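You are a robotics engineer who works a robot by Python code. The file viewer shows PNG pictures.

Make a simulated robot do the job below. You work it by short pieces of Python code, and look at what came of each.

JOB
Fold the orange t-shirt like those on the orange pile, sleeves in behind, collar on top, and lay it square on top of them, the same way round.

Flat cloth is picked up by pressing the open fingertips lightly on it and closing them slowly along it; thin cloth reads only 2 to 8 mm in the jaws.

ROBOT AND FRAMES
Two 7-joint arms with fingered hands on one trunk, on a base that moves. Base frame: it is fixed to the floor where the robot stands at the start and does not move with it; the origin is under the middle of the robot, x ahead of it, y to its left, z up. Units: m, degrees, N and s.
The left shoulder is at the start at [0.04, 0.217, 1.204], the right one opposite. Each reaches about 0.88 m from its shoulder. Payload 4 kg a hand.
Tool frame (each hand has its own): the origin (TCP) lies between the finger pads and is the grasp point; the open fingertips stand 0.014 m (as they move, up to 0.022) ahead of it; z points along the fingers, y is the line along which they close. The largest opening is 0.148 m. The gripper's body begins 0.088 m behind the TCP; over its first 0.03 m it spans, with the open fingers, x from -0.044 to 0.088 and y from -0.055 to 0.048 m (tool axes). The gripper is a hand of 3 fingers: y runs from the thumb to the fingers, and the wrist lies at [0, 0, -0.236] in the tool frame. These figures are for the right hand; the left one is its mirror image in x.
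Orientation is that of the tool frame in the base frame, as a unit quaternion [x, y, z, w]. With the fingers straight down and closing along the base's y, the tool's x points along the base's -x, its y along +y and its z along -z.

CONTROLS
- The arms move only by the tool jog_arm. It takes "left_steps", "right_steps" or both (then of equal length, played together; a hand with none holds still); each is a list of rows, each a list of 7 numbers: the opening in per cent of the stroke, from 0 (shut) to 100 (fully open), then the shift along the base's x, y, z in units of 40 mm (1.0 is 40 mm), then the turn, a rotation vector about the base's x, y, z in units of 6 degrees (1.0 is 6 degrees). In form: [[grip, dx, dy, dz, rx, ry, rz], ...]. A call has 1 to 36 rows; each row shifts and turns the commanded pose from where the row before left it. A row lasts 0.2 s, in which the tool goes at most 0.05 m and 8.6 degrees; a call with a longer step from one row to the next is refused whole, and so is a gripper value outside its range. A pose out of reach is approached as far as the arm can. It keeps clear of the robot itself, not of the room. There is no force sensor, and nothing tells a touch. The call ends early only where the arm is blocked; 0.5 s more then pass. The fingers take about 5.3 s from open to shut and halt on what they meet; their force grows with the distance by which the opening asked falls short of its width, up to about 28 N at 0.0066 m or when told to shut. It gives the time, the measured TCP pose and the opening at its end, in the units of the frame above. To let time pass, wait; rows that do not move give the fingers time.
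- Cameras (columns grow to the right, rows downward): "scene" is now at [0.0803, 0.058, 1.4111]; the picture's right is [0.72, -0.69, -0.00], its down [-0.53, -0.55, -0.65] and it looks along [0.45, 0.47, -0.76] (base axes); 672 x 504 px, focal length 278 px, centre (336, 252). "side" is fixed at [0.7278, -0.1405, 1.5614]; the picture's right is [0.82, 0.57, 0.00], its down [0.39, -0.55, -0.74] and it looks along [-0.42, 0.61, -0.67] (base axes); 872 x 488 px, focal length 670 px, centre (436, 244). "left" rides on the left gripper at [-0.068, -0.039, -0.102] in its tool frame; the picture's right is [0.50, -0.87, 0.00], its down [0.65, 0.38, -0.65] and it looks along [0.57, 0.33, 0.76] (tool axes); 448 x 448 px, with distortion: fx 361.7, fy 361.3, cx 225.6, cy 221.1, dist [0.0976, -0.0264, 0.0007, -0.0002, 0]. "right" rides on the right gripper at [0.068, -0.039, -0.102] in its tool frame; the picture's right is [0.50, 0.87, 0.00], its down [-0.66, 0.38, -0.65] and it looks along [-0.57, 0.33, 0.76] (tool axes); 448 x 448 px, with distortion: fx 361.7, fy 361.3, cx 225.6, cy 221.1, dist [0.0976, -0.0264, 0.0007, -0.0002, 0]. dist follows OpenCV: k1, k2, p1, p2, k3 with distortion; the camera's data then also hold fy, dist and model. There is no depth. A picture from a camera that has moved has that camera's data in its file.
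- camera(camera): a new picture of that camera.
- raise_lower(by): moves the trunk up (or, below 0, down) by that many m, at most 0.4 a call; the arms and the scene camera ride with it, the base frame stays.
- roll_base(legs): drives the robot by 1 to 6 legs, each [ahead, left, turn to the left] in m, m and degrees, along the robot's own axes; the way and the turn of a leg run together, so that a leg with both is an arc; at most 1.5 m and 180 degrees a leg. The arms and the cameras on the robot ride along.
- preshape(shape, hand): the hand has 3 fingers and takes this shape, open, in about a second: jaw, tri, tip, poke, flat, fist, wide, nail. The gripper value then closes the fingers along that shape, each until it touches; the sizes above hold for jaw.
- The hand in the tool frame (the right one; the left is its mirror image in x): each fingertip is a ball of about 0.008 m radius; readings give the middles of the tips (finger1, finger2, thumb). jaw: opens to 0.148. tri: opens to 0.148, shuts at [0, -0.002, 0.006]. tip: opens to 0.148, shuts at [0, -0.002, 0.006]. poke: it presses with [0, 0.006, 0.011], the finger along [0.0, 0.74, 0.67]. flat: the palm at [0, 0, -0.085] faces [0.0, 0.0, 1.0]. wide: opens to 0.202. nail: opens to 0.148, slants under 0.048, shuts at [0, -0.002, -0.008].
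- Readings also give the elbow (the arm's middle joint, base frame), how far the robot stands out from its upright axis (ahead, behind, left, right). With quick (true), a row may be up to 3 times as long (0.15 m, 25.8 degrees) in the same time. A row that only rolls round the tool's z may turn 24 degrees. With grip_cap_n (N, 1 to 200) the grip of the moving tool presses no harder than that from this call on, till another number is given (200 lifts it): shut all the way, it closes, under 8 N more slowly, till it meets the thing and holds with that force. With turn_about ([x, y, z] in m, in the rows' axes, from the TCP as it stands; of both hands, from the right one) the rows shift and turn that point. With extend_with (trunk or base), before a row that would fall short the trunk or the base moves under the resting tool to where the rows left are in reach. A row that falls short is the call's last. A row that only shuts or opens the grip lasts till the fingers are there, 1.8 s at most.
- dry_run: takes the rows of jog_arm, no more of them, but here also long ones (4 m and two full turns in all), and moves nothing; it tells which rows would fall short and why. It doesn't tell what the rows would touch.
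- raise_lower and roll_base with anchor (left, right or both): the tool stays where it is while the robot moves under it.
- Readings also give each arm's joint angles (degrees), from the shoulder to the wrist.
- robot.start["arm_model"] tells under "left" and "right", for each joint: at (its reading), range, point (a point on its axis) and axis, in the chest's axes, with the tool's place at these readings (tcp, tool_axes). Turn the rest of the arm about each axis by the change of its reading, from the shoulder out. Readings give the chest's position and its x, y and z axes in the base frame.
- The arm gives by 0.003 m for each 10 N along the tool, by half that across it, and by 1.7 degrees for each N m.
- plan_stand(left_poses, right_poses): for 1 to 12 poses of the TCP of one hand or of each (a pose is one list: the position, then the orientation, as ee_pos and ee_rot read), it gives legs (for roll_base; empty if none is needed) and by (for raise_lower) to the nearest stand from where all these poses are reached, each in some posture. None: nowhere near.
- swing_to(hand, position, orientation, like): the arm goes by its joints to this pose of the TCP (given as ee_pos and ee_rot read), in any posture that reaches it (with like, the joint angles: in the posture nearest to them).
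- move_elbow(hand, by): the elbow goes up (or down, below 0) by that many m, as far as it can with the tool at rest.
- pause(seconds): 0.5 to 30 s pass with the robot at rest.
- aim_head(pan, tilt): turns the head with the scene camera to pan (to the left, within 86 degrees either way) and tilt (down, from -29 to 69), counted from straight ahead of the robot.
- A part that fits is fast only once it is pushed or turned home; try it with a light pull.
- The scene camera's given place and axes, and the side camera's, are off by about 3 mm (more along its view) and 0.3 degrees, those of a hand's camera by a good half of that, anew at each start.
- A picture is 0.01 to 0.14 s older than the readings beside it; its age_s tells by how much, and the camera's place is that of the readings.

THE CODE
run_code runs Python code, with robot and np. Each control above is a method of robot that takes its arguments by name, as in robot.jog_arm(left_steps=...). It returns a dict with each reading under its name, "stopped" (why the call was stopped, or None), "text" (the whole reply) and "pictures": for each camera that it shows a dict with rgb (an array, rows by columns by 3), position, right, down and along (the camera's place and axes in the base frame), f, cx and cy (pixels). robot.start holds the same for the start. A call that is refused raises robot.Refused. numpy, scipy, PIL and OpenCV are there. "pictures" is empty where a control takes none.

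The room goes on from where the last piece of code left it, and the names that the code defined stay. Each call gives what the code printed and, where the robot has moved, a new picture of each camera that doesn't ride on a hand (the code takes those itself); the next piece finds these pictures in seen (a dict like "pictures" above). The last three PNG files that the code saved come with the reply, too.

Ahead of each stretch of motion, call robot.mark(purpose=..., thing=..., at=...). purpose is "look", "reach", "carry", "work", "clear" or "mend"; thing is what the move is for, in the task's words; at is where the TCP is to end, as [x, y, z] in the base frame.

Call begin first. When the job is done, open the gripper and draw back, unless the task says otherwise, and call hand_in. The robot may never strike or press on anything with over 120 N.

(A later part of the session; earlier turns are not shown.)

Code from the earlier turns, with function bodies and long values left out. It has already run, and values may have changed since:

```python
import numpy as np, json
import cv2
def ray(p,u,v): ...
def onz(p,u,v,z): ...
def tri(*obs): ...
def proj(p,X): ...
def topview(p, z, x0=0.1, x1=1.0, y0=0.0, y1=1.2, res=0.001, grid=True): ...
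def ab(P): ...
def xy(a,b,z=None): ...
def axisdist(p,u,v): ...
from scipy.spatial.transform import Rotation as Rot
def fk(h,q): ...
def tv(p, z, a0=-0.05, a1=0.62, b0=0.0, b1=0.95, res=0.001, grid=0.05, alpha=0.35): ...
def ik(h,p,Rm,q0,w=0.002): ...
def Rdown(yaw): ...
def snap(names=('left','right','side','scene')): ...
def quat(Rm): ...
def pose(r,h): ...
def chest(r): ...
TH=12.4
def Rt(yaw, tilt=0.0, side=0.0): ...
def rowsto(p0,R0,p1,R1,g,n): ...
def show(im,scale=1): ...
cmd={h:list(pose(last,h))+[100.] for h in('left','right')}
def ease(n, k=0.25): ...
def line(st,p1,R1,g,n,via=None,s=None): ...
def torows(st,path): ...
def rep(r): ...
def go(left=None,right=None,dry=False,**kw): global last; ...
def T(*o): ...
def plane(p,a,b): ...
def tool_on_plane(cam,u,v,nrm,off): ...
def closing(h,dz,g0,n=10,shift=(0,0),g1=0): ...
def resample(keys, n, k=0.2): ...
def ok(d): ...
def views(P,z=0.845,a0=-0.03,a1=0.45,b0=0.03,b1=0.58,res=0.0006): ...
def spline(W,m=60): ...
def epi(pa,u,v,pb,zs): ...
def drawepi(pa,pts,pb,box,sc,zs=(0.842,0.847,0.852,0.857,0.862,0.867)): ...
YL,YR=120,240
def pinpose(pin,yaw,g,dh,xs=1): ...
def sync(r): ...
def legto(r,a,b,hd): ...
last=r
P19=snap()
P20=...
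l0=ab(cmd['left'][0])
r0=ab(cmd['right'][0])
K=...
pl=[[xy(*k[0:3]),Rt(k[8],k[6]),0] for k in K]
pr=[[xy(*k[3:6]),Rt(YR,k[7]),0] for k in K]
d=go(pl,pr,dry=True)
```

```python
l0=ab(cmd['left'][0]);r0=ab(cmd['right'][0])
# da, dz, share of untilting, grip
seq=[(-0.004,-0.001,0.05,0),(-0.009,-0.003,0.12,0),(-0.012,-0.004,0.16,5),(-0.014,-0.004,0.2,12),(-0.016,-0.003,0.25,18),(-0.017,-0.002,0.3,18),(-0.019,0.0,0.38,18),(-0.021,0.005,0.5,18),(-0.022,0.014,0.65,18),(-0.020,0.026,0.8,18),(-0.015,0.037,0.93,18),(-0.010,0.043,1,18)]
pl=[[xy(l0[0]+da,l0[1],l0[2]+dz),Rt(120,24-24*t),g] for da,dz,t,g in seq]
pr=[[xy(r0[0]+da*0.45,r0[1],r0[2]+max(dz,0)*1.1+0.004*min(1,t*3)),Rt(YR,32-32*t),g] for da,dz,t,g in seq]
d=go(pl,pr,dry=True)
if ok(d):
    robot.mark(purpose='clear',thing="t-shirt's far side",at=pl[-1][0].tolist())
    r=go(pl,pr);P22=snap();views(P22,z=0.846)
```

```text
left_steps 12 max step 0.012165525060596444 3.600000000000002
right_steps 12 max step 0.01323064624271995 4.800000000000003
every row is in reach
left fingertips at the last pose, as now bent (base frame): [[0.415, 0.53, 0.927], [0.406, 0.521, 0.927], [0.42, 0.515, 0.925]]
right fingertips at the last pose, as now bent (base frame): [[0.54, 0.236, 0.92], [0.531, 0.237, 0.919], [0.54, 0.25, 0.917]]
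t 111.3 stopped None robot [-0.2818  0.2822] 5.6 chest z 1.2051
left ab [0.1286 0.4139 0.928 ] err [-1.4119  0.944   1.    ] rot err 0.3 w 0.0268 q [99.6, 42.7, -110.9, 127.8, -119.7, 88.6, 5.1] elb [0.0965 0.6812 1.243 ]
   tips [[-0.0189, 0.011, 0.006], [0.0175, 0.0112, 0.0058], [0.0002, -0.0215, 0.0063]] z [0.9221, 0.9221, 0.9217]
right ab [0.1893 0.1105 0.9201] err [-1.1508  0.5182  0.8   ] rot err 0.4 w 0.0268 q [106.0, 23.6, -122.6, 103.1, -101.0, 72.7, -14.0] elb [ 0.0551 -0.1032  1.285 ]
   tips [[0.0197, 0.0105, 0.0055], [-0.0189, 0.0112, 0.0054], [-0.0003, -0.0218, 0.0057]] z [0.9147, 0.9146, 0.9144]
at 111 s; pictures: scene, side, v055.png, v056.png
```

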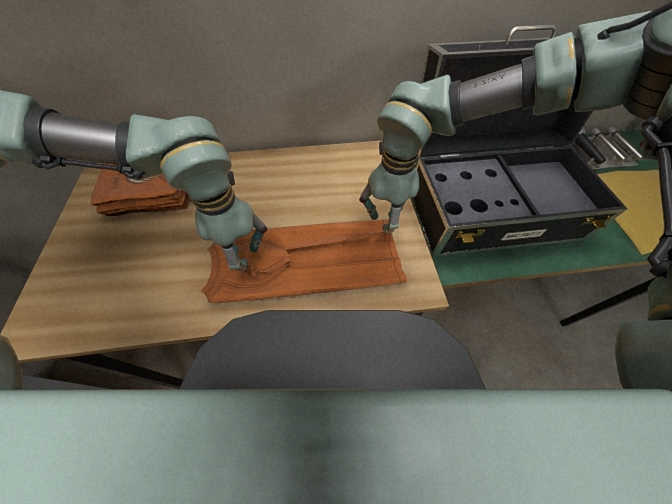

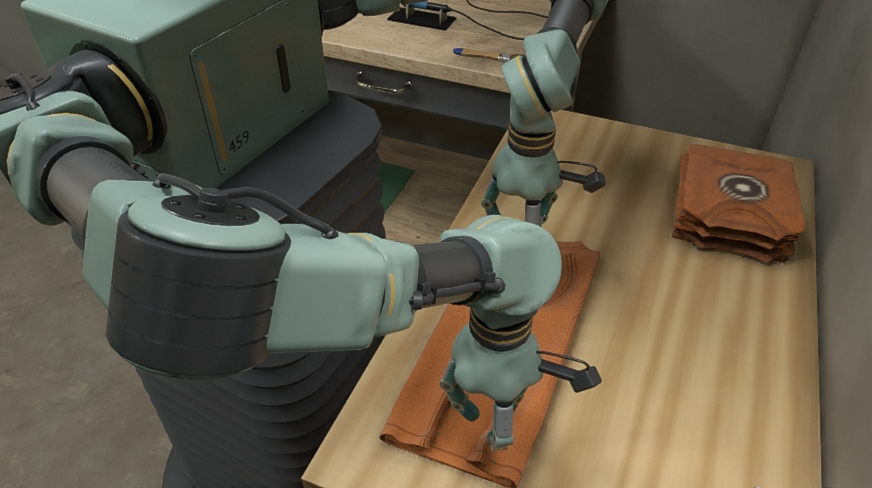

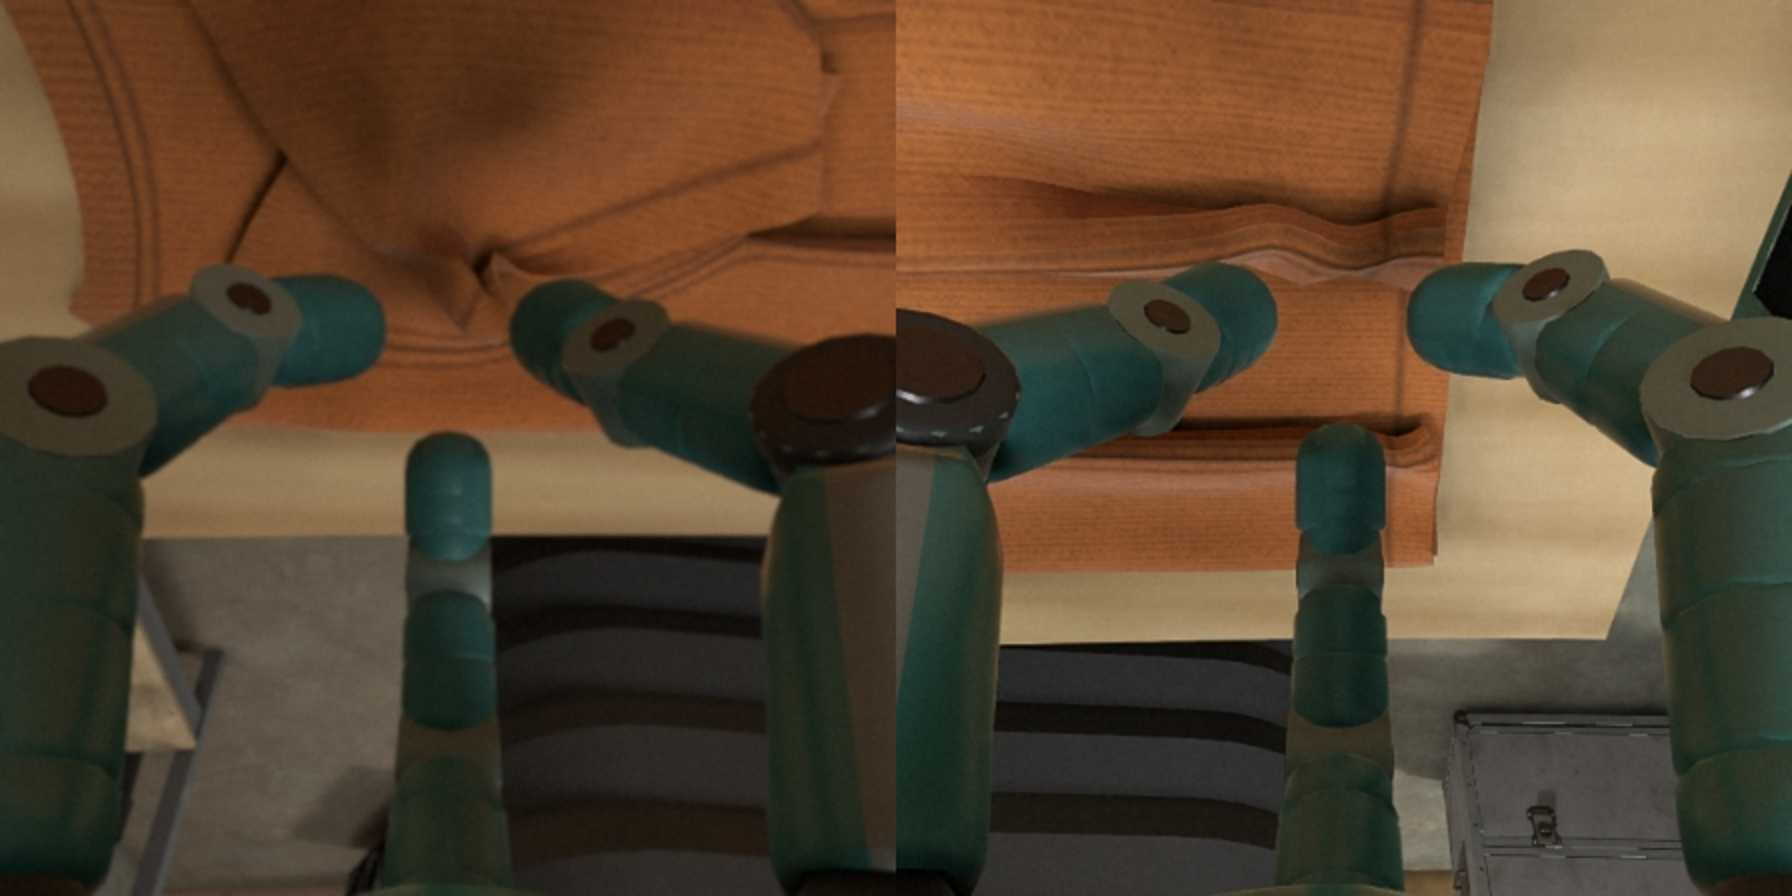

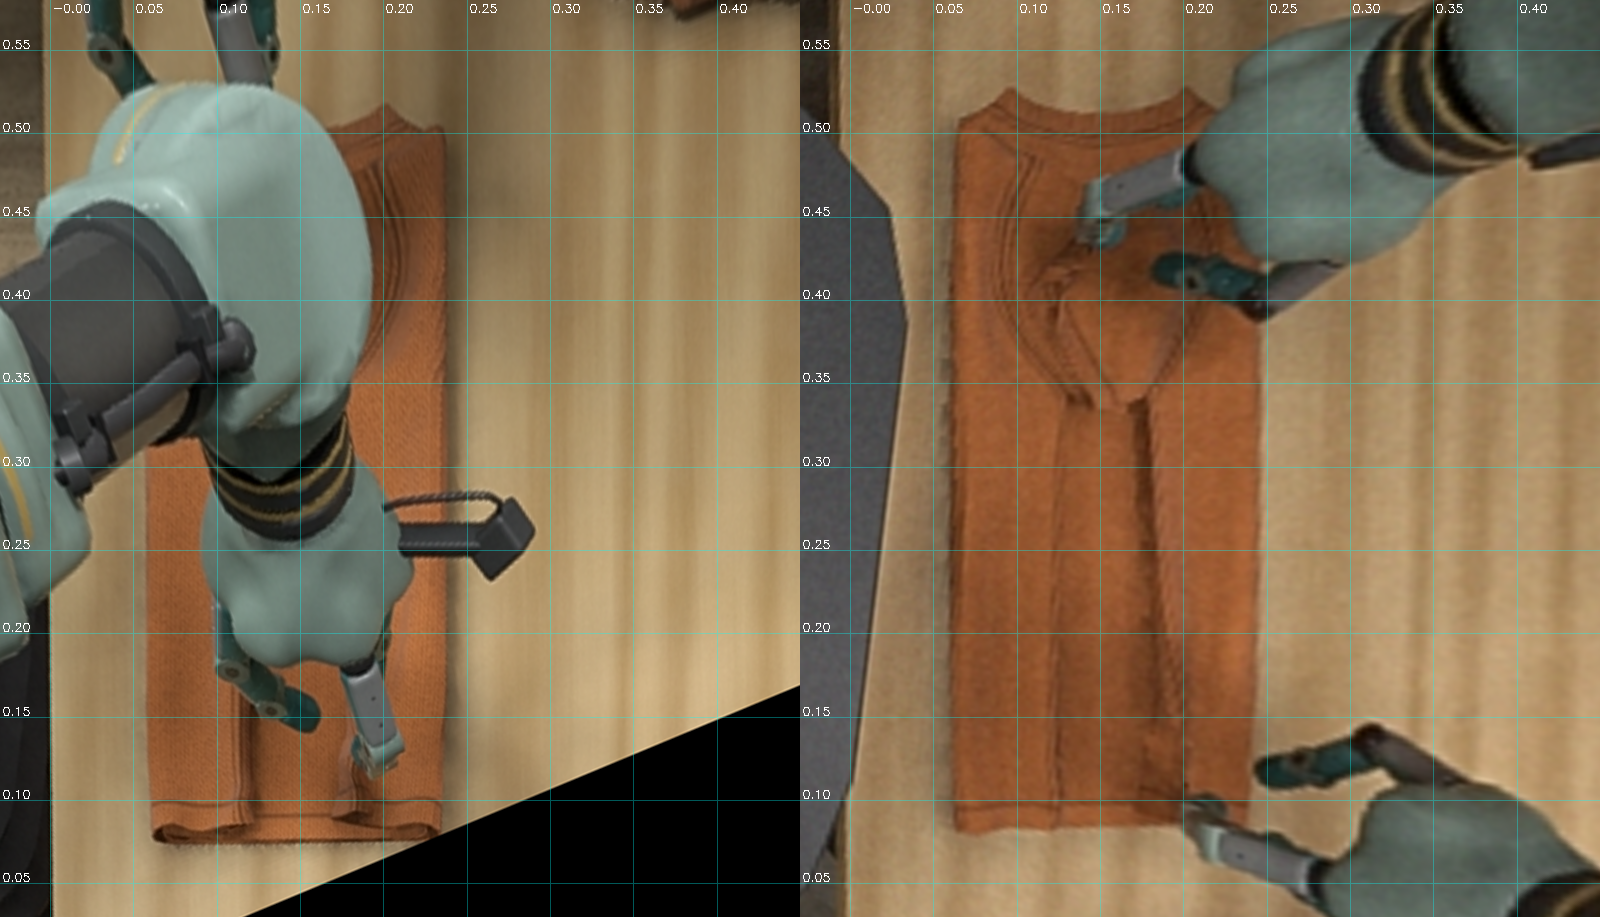

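```python
S22,L22,R22,C22=P22['side'],P22['left'],P22['right'],P22['scene']
show(np.hstack([cv2.resize(S22['rgb'][408:488,375:535],None,fx=7,fy=7,interpolation=cv2.INTER_CUBIC),cv2.resize(C22['rgb'][215:295,335:425],None,fx=7,fy=7,interpolation=cv2.INTER_CUBIC)]))
show(cv2.resize(C22['rgb'][225:315,190:320],None,fx=11,fy=11,interpolation=cv2.INTER_CUBIC))
print('far shoulder corner',ab(onz(S22,600,252,0.846)),'near',ab(onz(P20['side'],494,224,0.846)))
```

```text
far shoulder corner [0.2354 0.5044 0.846 ] near [0.0604 0.5044 0.846 ]
at 111 s; pictures: v057.png, v058.png
```

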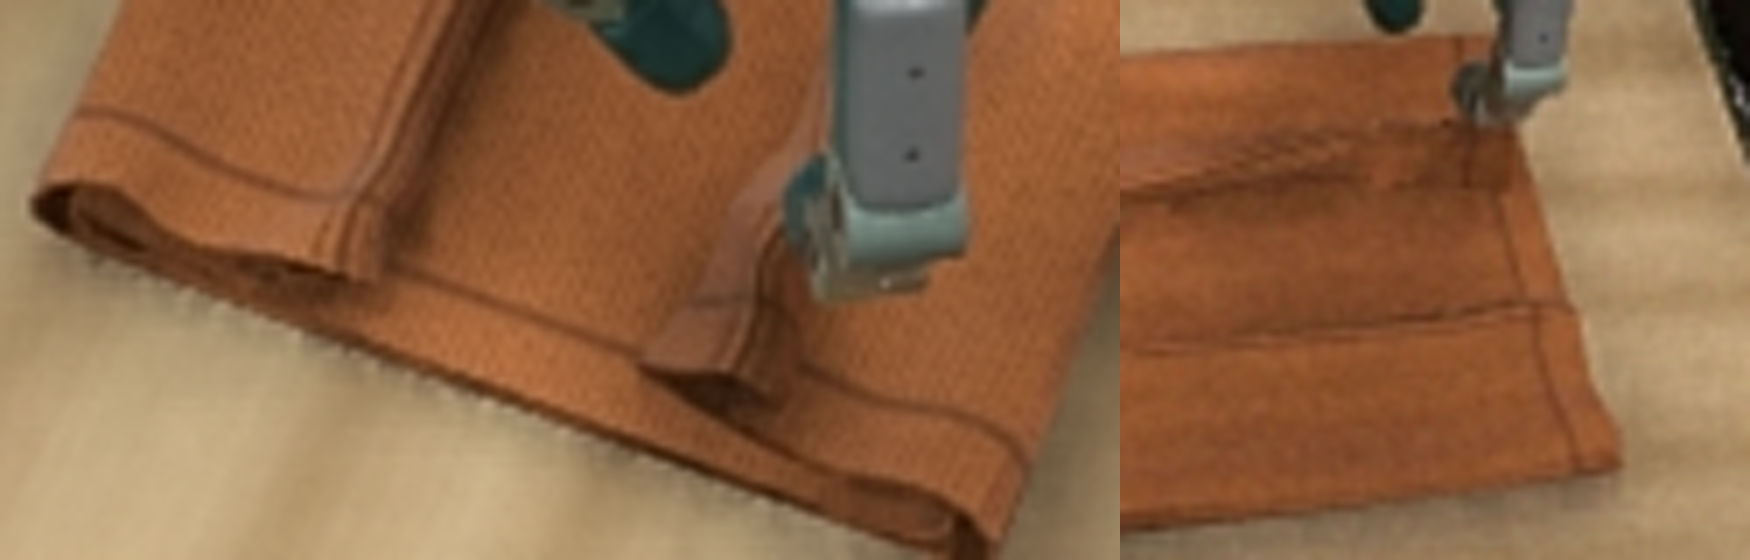

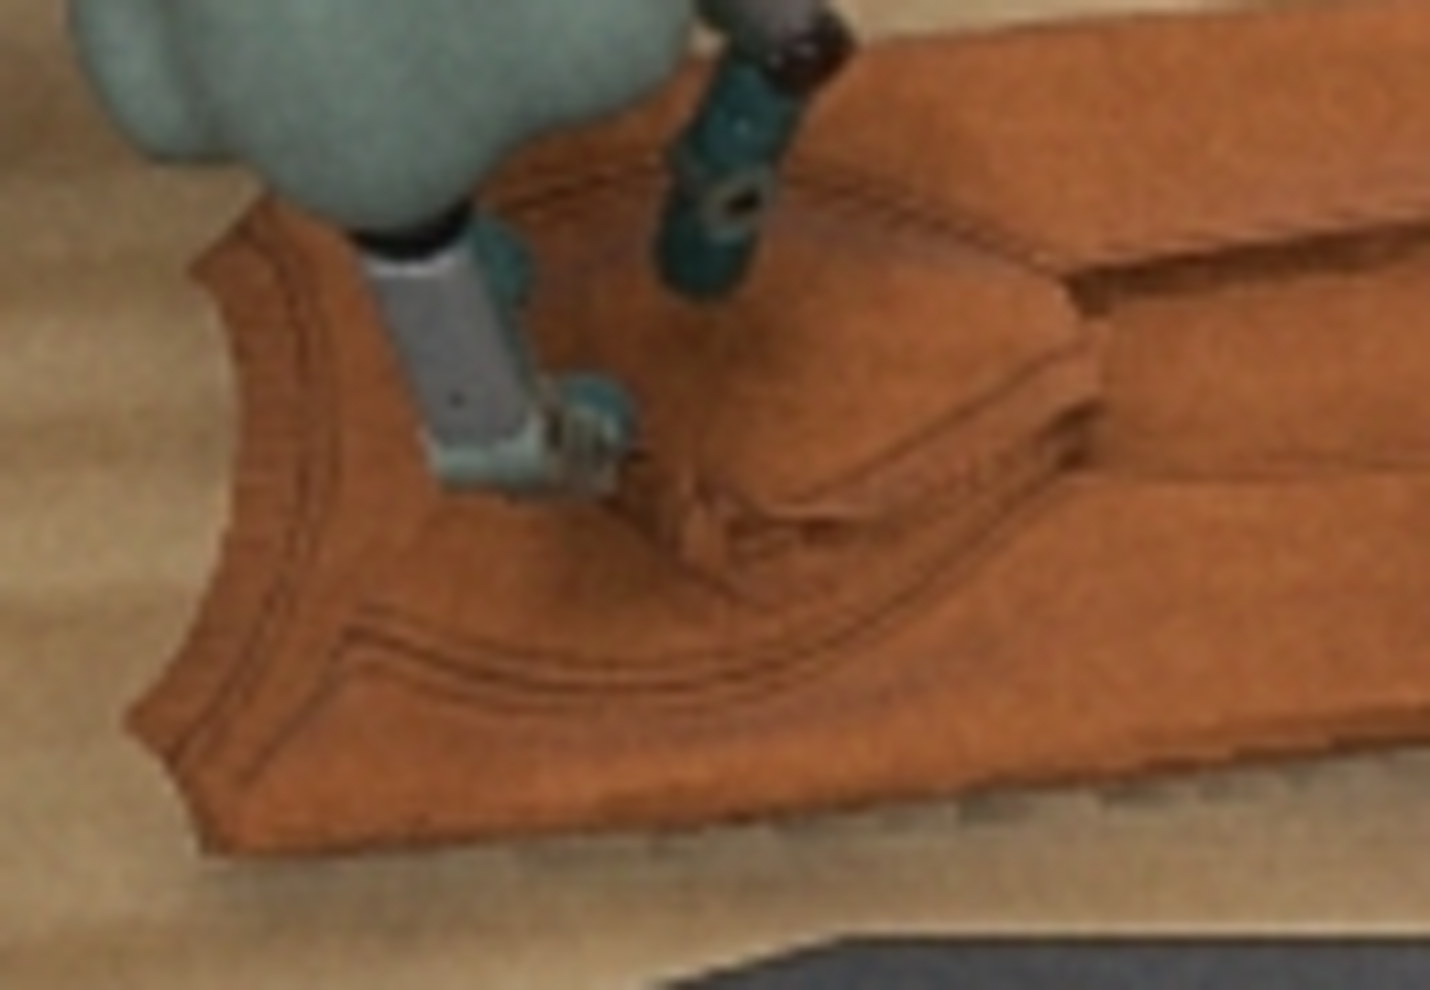

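```python
def tr(h,lst):
    return torows(cmd[h],[[xy(*p),Rm,20] for p,Rm in lst])
Lp=[((0.225,0.495,0.90),Rt(80,0,-20)),((0.225,0.495,0.856),Rt(80,0,-20)),((0.222,0.43,0.97),Rt(80,0,-10)),((0.222,0.33,1.02),Rt(80,0,5)),((0.222,0.2,0.97),Rt(80,0,15)),((0.222,0.125,0.88),Rt(80,0,20))]
Rp=[((0.19,0.125,0.87),Rt(300)),((0.075,0.495,0.856),Rt(340,0,-20)),((0.075,0.43,0.97),Rt(340,0,-10)),((0.075,0.33,1.02),Rt(340,0,5)),((0.075,0.2,0.97),Rt(340,0,15)),((0.075,0.125,0.88),Rt(340,0,20))]
d=robot.dry_run(left_steps=tr('left',Lp),right_steps=tr('right',Rp));print(d['text'])
cp,cR=chest(last)
for h,PP in(('left',Lp),('right',Rp)):
    q=last[h+'_joint angles']
    for p,Rm in PP:
        q,e,er,el=ik(h,cR.T@(xy(*p)-cp),cR.T@Rm,q);print(h,p,q.round(0),round(e,4),round(er,1),ab(cp+cR@el))
```

```text
right hand would fall short: row 2, 3 (row 2: joint 2 at its end (1 is at the shoulder); short by 0.093 m and 11.0 degrees; another posture of the arm reaches the last pose; with extend_with the robot looks for a place from which the rows are in reach)
left fingertips at the last pose, as now bent (base frame): [[0.583, 0.275, 0.878], [0.546, 0.273, 0.88], [0.565, 0.244, 0.868]]
right fingertips at the last pose, as now bent (base frame): [[0.434, 0.249, 0.879], [0.429, 0.213, 0.867], [0.399, 0.234, 0.877]]
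left (0.225, 0.495, 0.9) [  90.   60. -105.  102.  -98.   70.  -75.] 0.0 0.0 [0.0307 0.7615 1.1966]
left (0.225, 0.495, 0.856) [  84.   58. -106.  100.  -99.   65.  -75.] 0.0 0.0 [0.0356 0.7556 1.1759]
left (0.222, 0.43, 0.97) [ 102.   48. -107.  107. -105.   83.  -60.] 0.0 0.0 [0.0786 0.7054 1.2513]
left (0.222, 0.33, 1.02) [ 110.   23. -110.   98. -104.   97.  -53.] 0.0 0.0 [0.1289 0.5664 1.3122]
left (0.222, 0.2, 0.97) [ 103.   -4. -114.   72. -105.  104.  -55.] 0.0 0.0 [0.1334 0.3918 1.2767]
left (0.222, 0.125, 0.88) [  83.  -23. -104.   36. -134.  119.  -73.] 0.0 0.0 [0.0859 0.282  1.1564]
right (0.19, 0.125, 0.87) [ 101.   19. -127.   99. -101.   66.  -71.] 0.0 0.0 [ 0.0725 -0.0775  1.2581]
right (0.075, 0.495, 0.856) [  68.  -23.  -90.   77. -155.  123. -110.] 0.0448 15.0 [0.0539 0.192  1.082 ]
right (0.075, 0.43, 0.97) [  89.  -23.  -90.   81. -133.  124. -106.] 0.0011 0.4 [0.0783 0.1891 1.2016]
right (0.075, 0.33, 1.02) [  86.    1.  -77.  110. -132.  122. -101.] 0.0 0.0 [0.1017 0.0393 1.1888]
right (0.075, 0.2, 0.97) [  74.   28.  -72.  127. -132.  112. -108.] 0.0 0.0 [ 0.0405 -0.1271  1.12  ]
right (0.075, 0.125, 0.88) [  59.   44.  -72.  126. -132.   96. -120.] 0.0 0.0 [-0.0478 -0.2045  1.0691]
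at 111 s; pictures: scene, side
```

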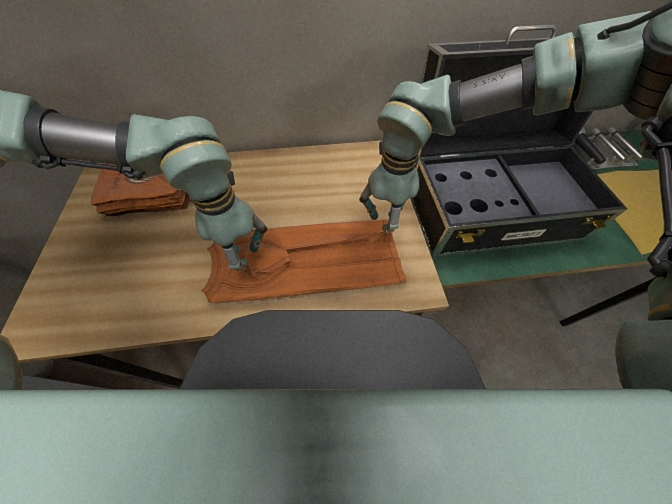

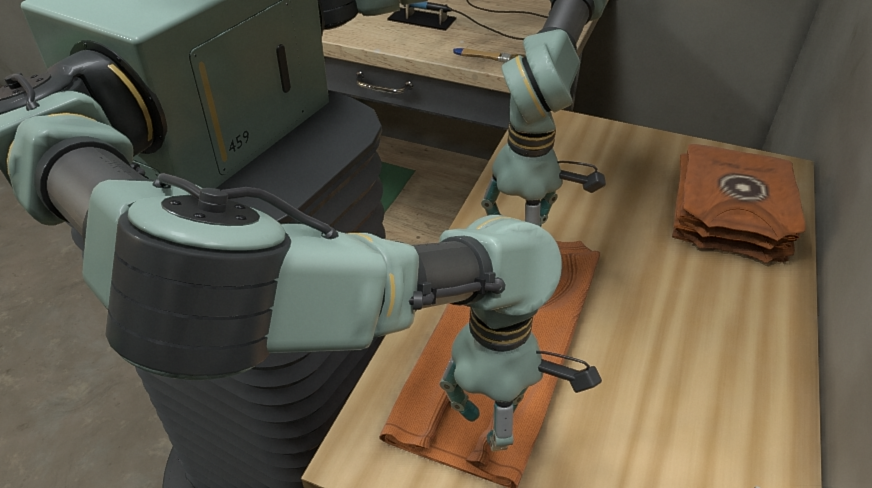

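```python
def pinposeR(pin,g,dh):
    r_=g/100*0.148/2+0.008;tl=-min(9,np.degrees(np.arctan(dh/(1.5*r_))))
    Rm=Rt(300,tl);return [pin-Rm@np.array([0.866*r_,0.5*r_,0.006]),Rm,g]
pin=xy(0.228,0.122,0.8530)
p0=pinposeR(pin,6,0.003)
pr=line(cmd['right'],p0[0],p0[1],6,11,via=xy(0.216,0.122,0.92))+[p0]
for g in np.arange(9.5,52,3.5): pr.append(pinposeR(pin,float(g),0.003))
pe=pr[-1]
pr+=[[pe[0]+np.array([0,0,dz]),pe[1],pe[2]] for dz in(0,0.006,0.02,0.04,0.055,0.062)]
d=go(right=pr,dry=True)
if ok(d):
    robot.mark(purpose='work',thing="smooth the far flap's hem edge flat",at=pe[0].tolist())
    r=go(right=pr);P23=snap();views(P23,z=0.846)
```

```text
right_steps 31 max step 0.020000000000000018 6.693769724053844
every row is in reach
right fingertips at the last pose, as now bent (base frame): [[0.548, 0.254, 0.916], [0.52, 0.229, 0.918], [0.511, 0.266, 0.918]]
t 117.8 stopped None robot [-0.2818  0.2822] 5.6 chest z 1.205
left ab [0.1287 0.4139 0.928 ] err [-1.3143  0.9225  1.    ] rot err 0.2 w 0.0268 q [99.6, 42.7, -110.9, 127.8, -119.8, 88.6, 5.2] elb [0.0965 0.6812 1.243 ]
   tips [[-0.0189, 0.011, 0.006], [0.0175, 0.0112, 0.0058], [0.0002, -0.0215, 0.0063]] z [0.9221, 0.9221, 0.9217]
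right ab [0.1803 0.1216 0.9231] err [-1.8727 -0.385   0.1076] rot err 0.3 w 0.076 q [106.8, 21.6, -123.4, 101.9, -96.2, 72.9, -75.5] elb [ 0.0587 -0.0917  1.291 ]
   tips [[0.0396, 0.0224, 0.0057], [-0.0395, 0.0231, 0.0061], [0.0, -0.0459, 0.0052]] z [0.9153, 0.918, 0.9191]
at 118 s; pictures: scene, side, v059.png, v060.png
```

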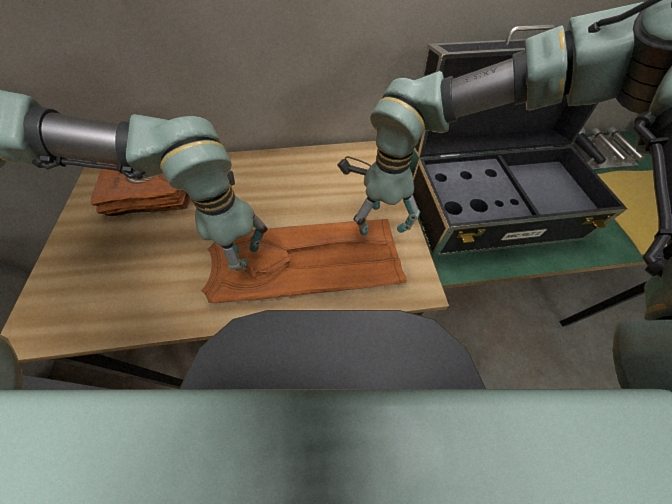

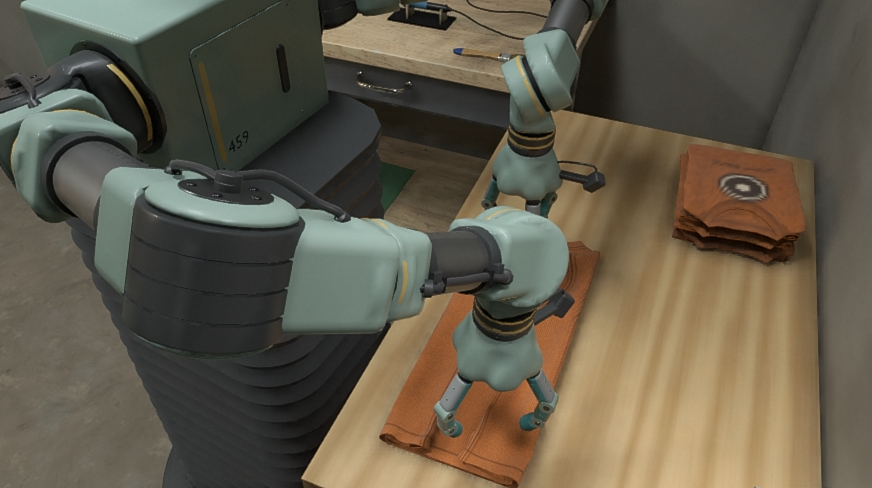

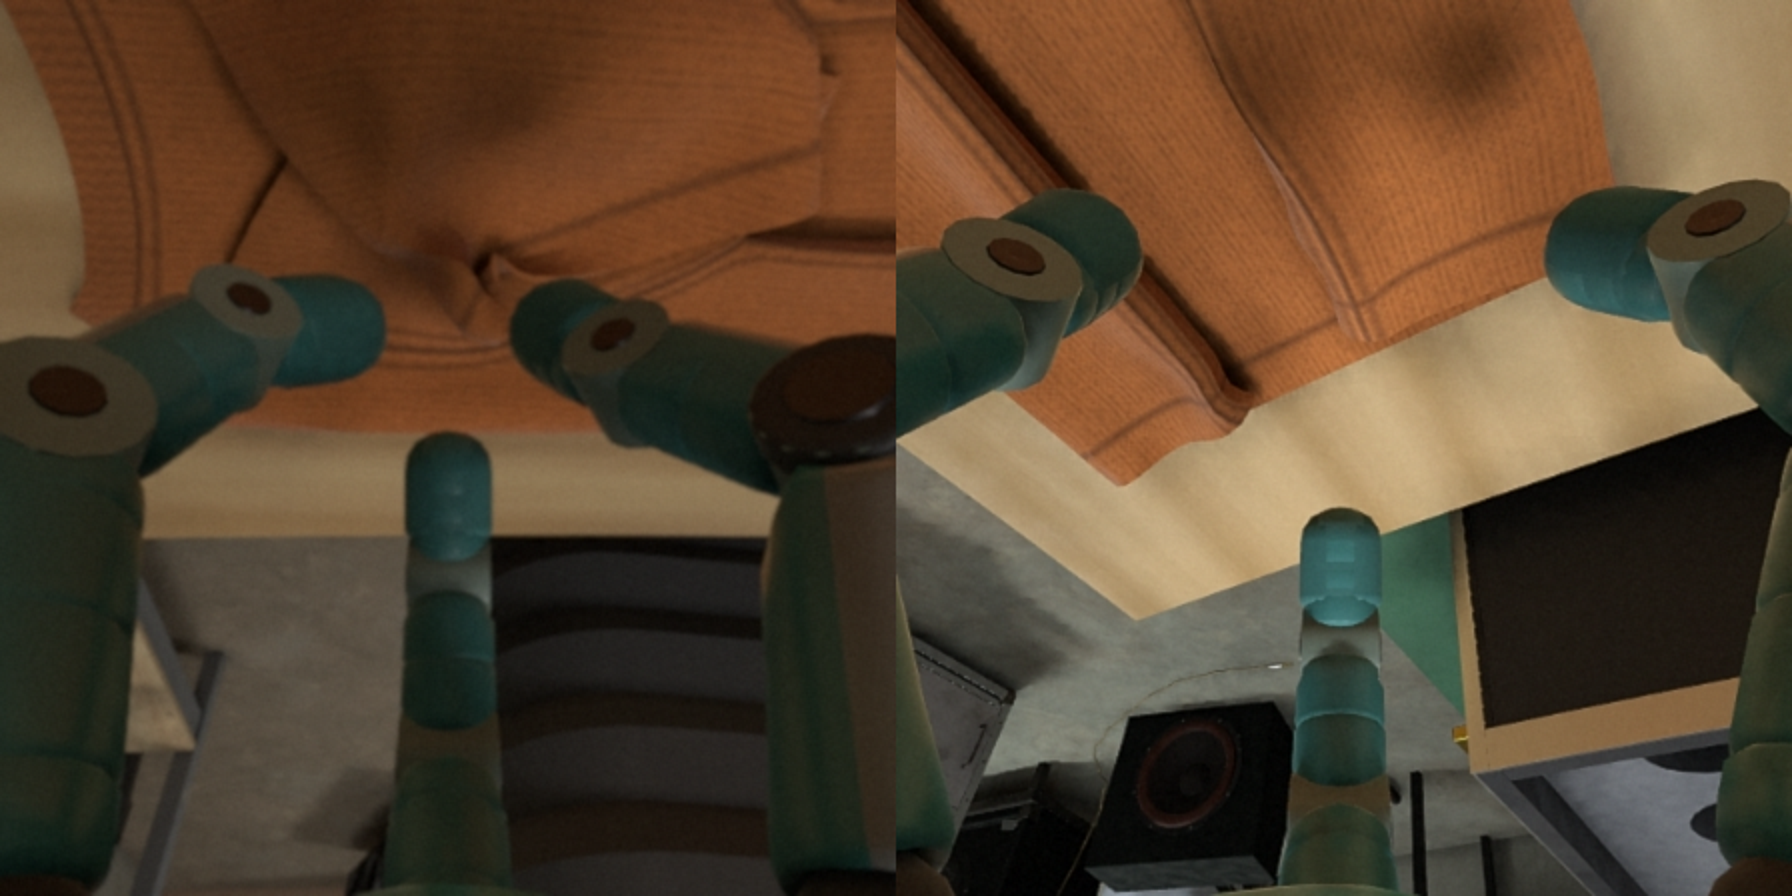

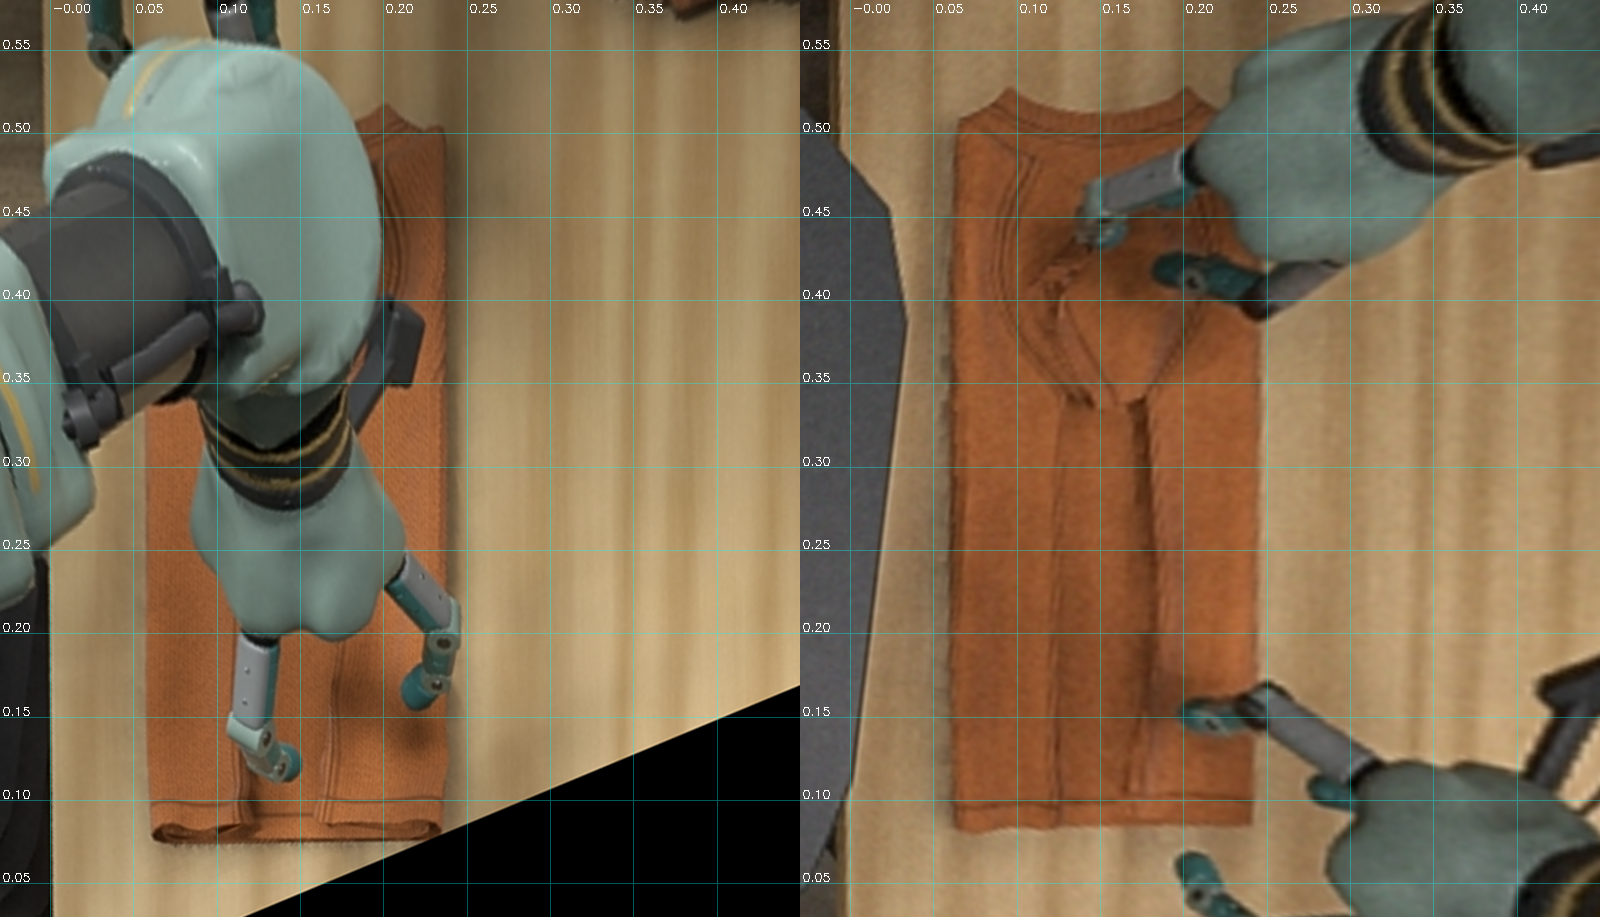

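```python
def stand(a,b,hd,z=1.205):
    h=np.radians(hd+TH);cR=Rot.from_euler('z',h).as_matrix();return xy(a,b,z)+cR@np.array([0.0043,0.0025,0]),cR
def chk(st,h,p,Rm,q0):
    cp,cR=stand(*st);q,e,er,el=ik(h,cR.T@(xy(*p)-cp),cR.T@Rm,q0);return q.round(0),round(e,4),round(er,1),ab(cp+cR@el).round(3)
for st in[(-0.29,0.40,0),(-0.29,0.44,0),(-0.30,0.40,6),(-0.30,0.44,5)]:
    print(st)
    for sd in(-20,):
        print('  R',chk(st,'right',(0.075,0.495,0.858),Rt(340,0,sd),[95,0,-115,90,-105,95,-110]))
        print('  L',chk(st,'left',(0.222,0.495,0.858),Rt(80,0,sd),[95,50,-110,90,-105,80,-75]))
    print('  R top',chk(st,'right',(0.075,0.40,0.99),Rt(340,0,0),[100,10,-110,100,-105,95,-110]))
for st in[(-0.29,0.24,0),(-0.29,0.20,0),(-0.29,0.22,-5)]:
    print(st)
    print('  R',chk(st,'right',(0.075,0.12,0.88),Rt(340,0,33),[95,40,-110,120,-105,70,-110]))
    print('  L',chk(st,'left',(0.222,0.12,0.88),Rt(80,0,33),[95,0,-115,70,-105,105,-60]))
```

```text
(-0.29, 0.4, 0)
  R (array([  92.,  -19., -117.,   83., -111.,   99.,  -92.]), np.float64(0.0), np.float64(0.0), array([0.087, 0.326, 1.205]))
  L (array([  82.,   33., -102.,   93., -104.,   67.,  -62.]), np.float64(0.0), np.float64(0.0), array([0.066, 0.794, 1.159]))
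  R top (array([ 102.,   14., -100.,  118., -110.,   93.,  -86.]), np.float64(0.0), np.float64(0.0), array([0.103, 0.127, 1.28 ]))
(-0.29, 0.44, 0)
  R (array([  93.,  -12., -118.,   92., -113.,   98.,  -89.]), np.float64(0.0), np.float64(0.0), array([0.1  , 0.329, 1.209]))
  L (array([  82.,   28., -101.,   91., -106.,   67.,  -58.]), np.float64(0.0), np.float64(0.0), array([0.08 , 0.804, 1.154]))
  R top (array([ 103.,   20., -102.,  122., -111.,   93.,  -88.]), np.float64(0.0), np.float64(0.0), array([0.094, 0.127, 1.281]))
(-0.3, 0.4, 6)
  R (array([  92.,  -12., -117.,   86., -111.,   98.,  -89.]), np.float64(0.0), np.float64(0.0), array([0.1  , 0.328, 1.206]))
  L (array([  82.,   24., -101.,   83., -101.,   69.,  -70.]), np.float64(0.0), np.float64(0.0), array([0.043, 0.777, 1.155]))
  R top (array([ 103.,   20., -101.,  121., -111.,   93.,  -83.]), np.float64(0.0), np.float64(0.0), array([0.115, 0.129, 1.279]))
(-0.3, 0.44, 5)
  R (array([  93.,   -7., -118.,   94., -113.,   98.,  -86.]), np.float64(0.0), np.float64(0.0), array([0.109, 0.331, 1.21 ]))
  L (array([  82.,   20., -101.,   83., -103.,   69.,  -65.]), np.float64(0.0), np.float64(0.0), array([0.058, 0.79 , 1.152]))
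  R top (array([ 104.,   25., -102.,  124., -111.,   93.,  -86.]), np.float64(0.0), np.float64(0.0), array([0.101, 0.127, 1.281]))
(-0.29, 0.24, 0)
  R (array([  82.,   55., -107.,  126., -110.,   49., -104.]), np.float64(0.0), np.float64(0.0), array([-0.02 , -0.257,  1.164]))
  L (array([  77.,  -23.,  -92.,   45., -164.,  134.,  -84.]), np.float64(0.0261), np.float64(8.6), array([0.064, 0.287, 1.131]))
(-0.29, 0.2, 0)
  R (array([  80.,   48., -105.,  127., -116.,   51.,  -95.]), np.float64(0.0), np.float64(0.0), array([ 0.008, -0.269,  1.152]))
  L (array([  77.,  -23.,  -95.,   41., -164.,  137.,  -89.]), np.float64(0.0113), np.float64(3.7), array([0.065, 0.247, 1.132]))
(-0.29, 0.22, -5)
  R (array([  81.,   45., -105.,  123., -110.,   51., -104.]), np.float64(0.0), np.float64(0.0), array([-0.019, -0.26 ,  1.155]))
  L (array([  77.,  -23.,  -95.,   35., -164.,  138.,  -90.]), np.float64(0.0066), np.float64(2.2), array([0.068, 0.236, 1.132]))
at 118 s; pictures: none, as the robot has not moved
```

```python
print(chk((-0.29,0.165,0),'left',(0.222,0.12,0.88),Rt(80,0,28),[95,0,-115,70,-105,105,-60]))
robot.mark(purpose='reach',thing="t-shirt's shoulders",at=xy(0.225,0.495,0.858).tolist())
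leg=legto(last,-0.288,0.415,0);print(leg)
r=robot.roll_base(legs=[leg]);last=r;sync(r);rep(r)
pl=line(cmd['left'],xy(0.228,0.505,0.895),Rt(80,0,-19),22,14);pr=line(cmd['right'],xy(0.070,0.505,0.895),Rt(340,0,-19),22,14,s=np.r_[0,0,ease(12)])
d=go(pl,pr,dry=True)
```

```text
(array([  91.,  -22., -126.,   47., -111.,  110.,  -70.]), np.float64(0.0), np.float64(0.0), array([0.079, 0.225, 1.193]))
[-0.014096796034246985, 0.1322844611589866, 6.800000000000001]
t 120.0 stopped None robot [-0.2863  0.4133] 12.4 chest z 1.205
left ab [0.1044 0.5931 0.9281] err [0. 0. 0.] rot err 0.0 w 0.0268 q [99.6, 42.7, -110.9, 127.8, -119.8, 88.6, 5.2] elb [0.0416 0.855  1.243 ]
   tips [[-0.0189, 0.011, 0.006], [0.0175, 0.0112, 0.0058], [0.0002, -0.0215, 0.0063]] z [0.9222, 0.9222, 0.9218]
right ab [0.1898 0.3095 0.9231] err [0. 0. 0.] rot err 0.0 w 0.076 q [106.8, 21.5, -123.4, 101.9, -96.2, 72.9, -75.5] elb [0.0944 0.0847 1.291 ]
   tips [[0.0396, 0.0224, 0.0057], [-0.0395, 0.0231, 0.0061], [0.0, -0.0459, 0.0052]] z [0.9152, 0.918, 0.9192]
left_steps 14 max step 0.013543472179651378 4.386420745991459
right_steps 14 max step 0.02333537009894632 3.8237672701045367
every row is in reach
left fingertips at the last pose, as now bent (base frame): [[0.509, 0.644, 0.887], [0.472, 0.642, 0.884], [0.491, 0.612, 0.896]]
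right fingertips at the last pose, as now bent (base frame): [[0.364, 0.634, 0.88], [0.353, 0.558, 0.904], [0.29, 0.604, 0.884]]
at 120 s; pictures: scene, side
```

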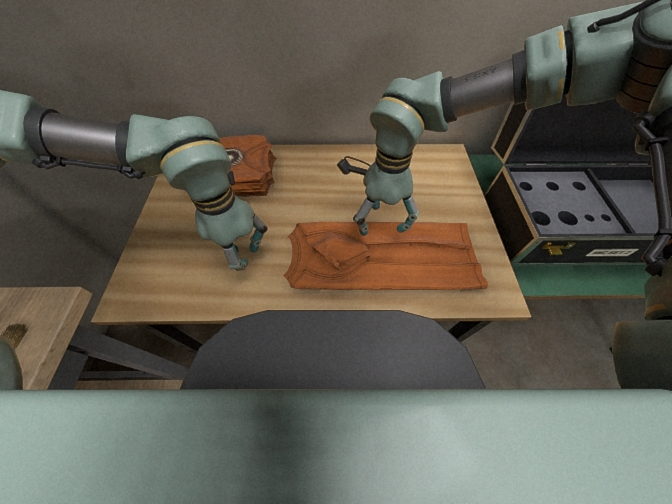

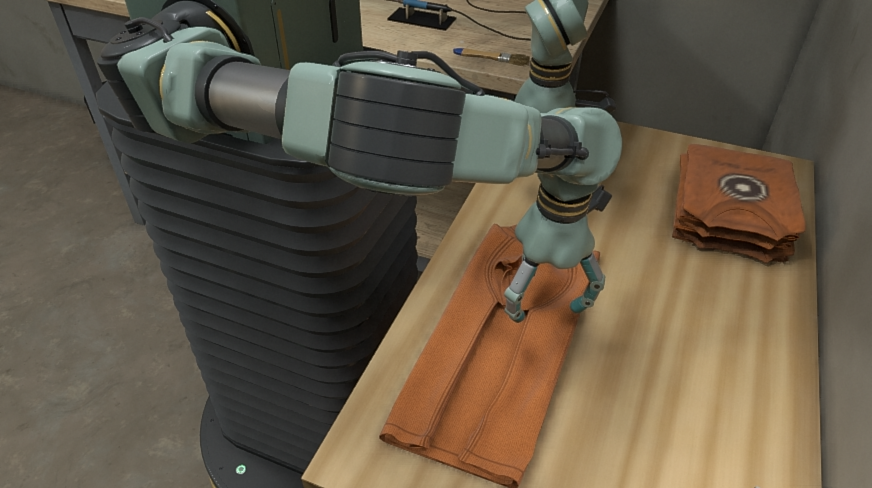

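```python
pl=line(cmd['left'],xy(0.228,0.505,0.895),Rt(80,0,-19),22,14,via=xy(0.235,0.60,0.925));pr=line(cmd['right'],xy(0.070,0.505,0.895),Rt(340,0,-19),22,14,via=xy(0.07,0.35,0.93))
d=go(pl,pr,dry=True)
if ok(d):
    r=go(pl,pr);P24=snap()
    show(np.hstack([P24['left']['rgb'],P24['right']['rgb']]),2)
    show(np.hstack([tv(P24['left'],0.844,0.14,0.30,0.40,0.58,res=0.0002,grid=0.02),tv(P24['right'],0.844,0.0,0.16,0.40,0.58,res=0.0002,grid=0.02)]))
```

```text
left_steps 14 max step 0.018293026230414337 4.386420745991459
right_steps 14 max step 0.023950856648669014 3.2999635344737803
every row is in reach
left fingertips at the last pose, as now bent (base frame): [[0.509, 0.644, 0.886], [0.472, 0.642, 0.884], [0.491, 0.612, 0.896]]
right fingertips at the last pose, as now bent (base frame): [[0.364, 0.634, 0.88], [0.353, 0.559, 0.904], [0.29, 0.604, 0.884]]
t 123.9 stopped None robot [-0.2863  0.4133] 12.4 chest z 1.2045
left ab [0.2282 0.5059 0.8948] err [ 0.1587  0.9079 -0.2   ] rot err 0.4 w 0.0324 q [89.1, 33.9, -104.5, 96.9, -101.9, 68.3, -58.8] elb [0.0752 0.8077 1.193 ]
   tips [[-0.0211, 0.0125, 0.0059], [0.0209, 0.0118, 0.0064], [0.0, -0.0238, 0.0059]] z [0.8864, 0.8837, 0.8969]
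right ab [0.0702 0.5051 0.8946] err [ 0.2022  0.1081 -0.4   ] rot err 0.4 w 0.032 q [101.4, -18.7, -118.0, 90.0, -101.1, 92.5, -86.1] elb [0.0896 0.3376 1.258 ]
   tips [[0.0207, 0.0113, 0.0054], [-0.0201, 0.0117, 0.0065], [0.0003, -0.0239, 0.0062]] z [0.8845, 0.8959, 0.886]
at 124 s; pictures: scene, side, v061.png, v062.png
```

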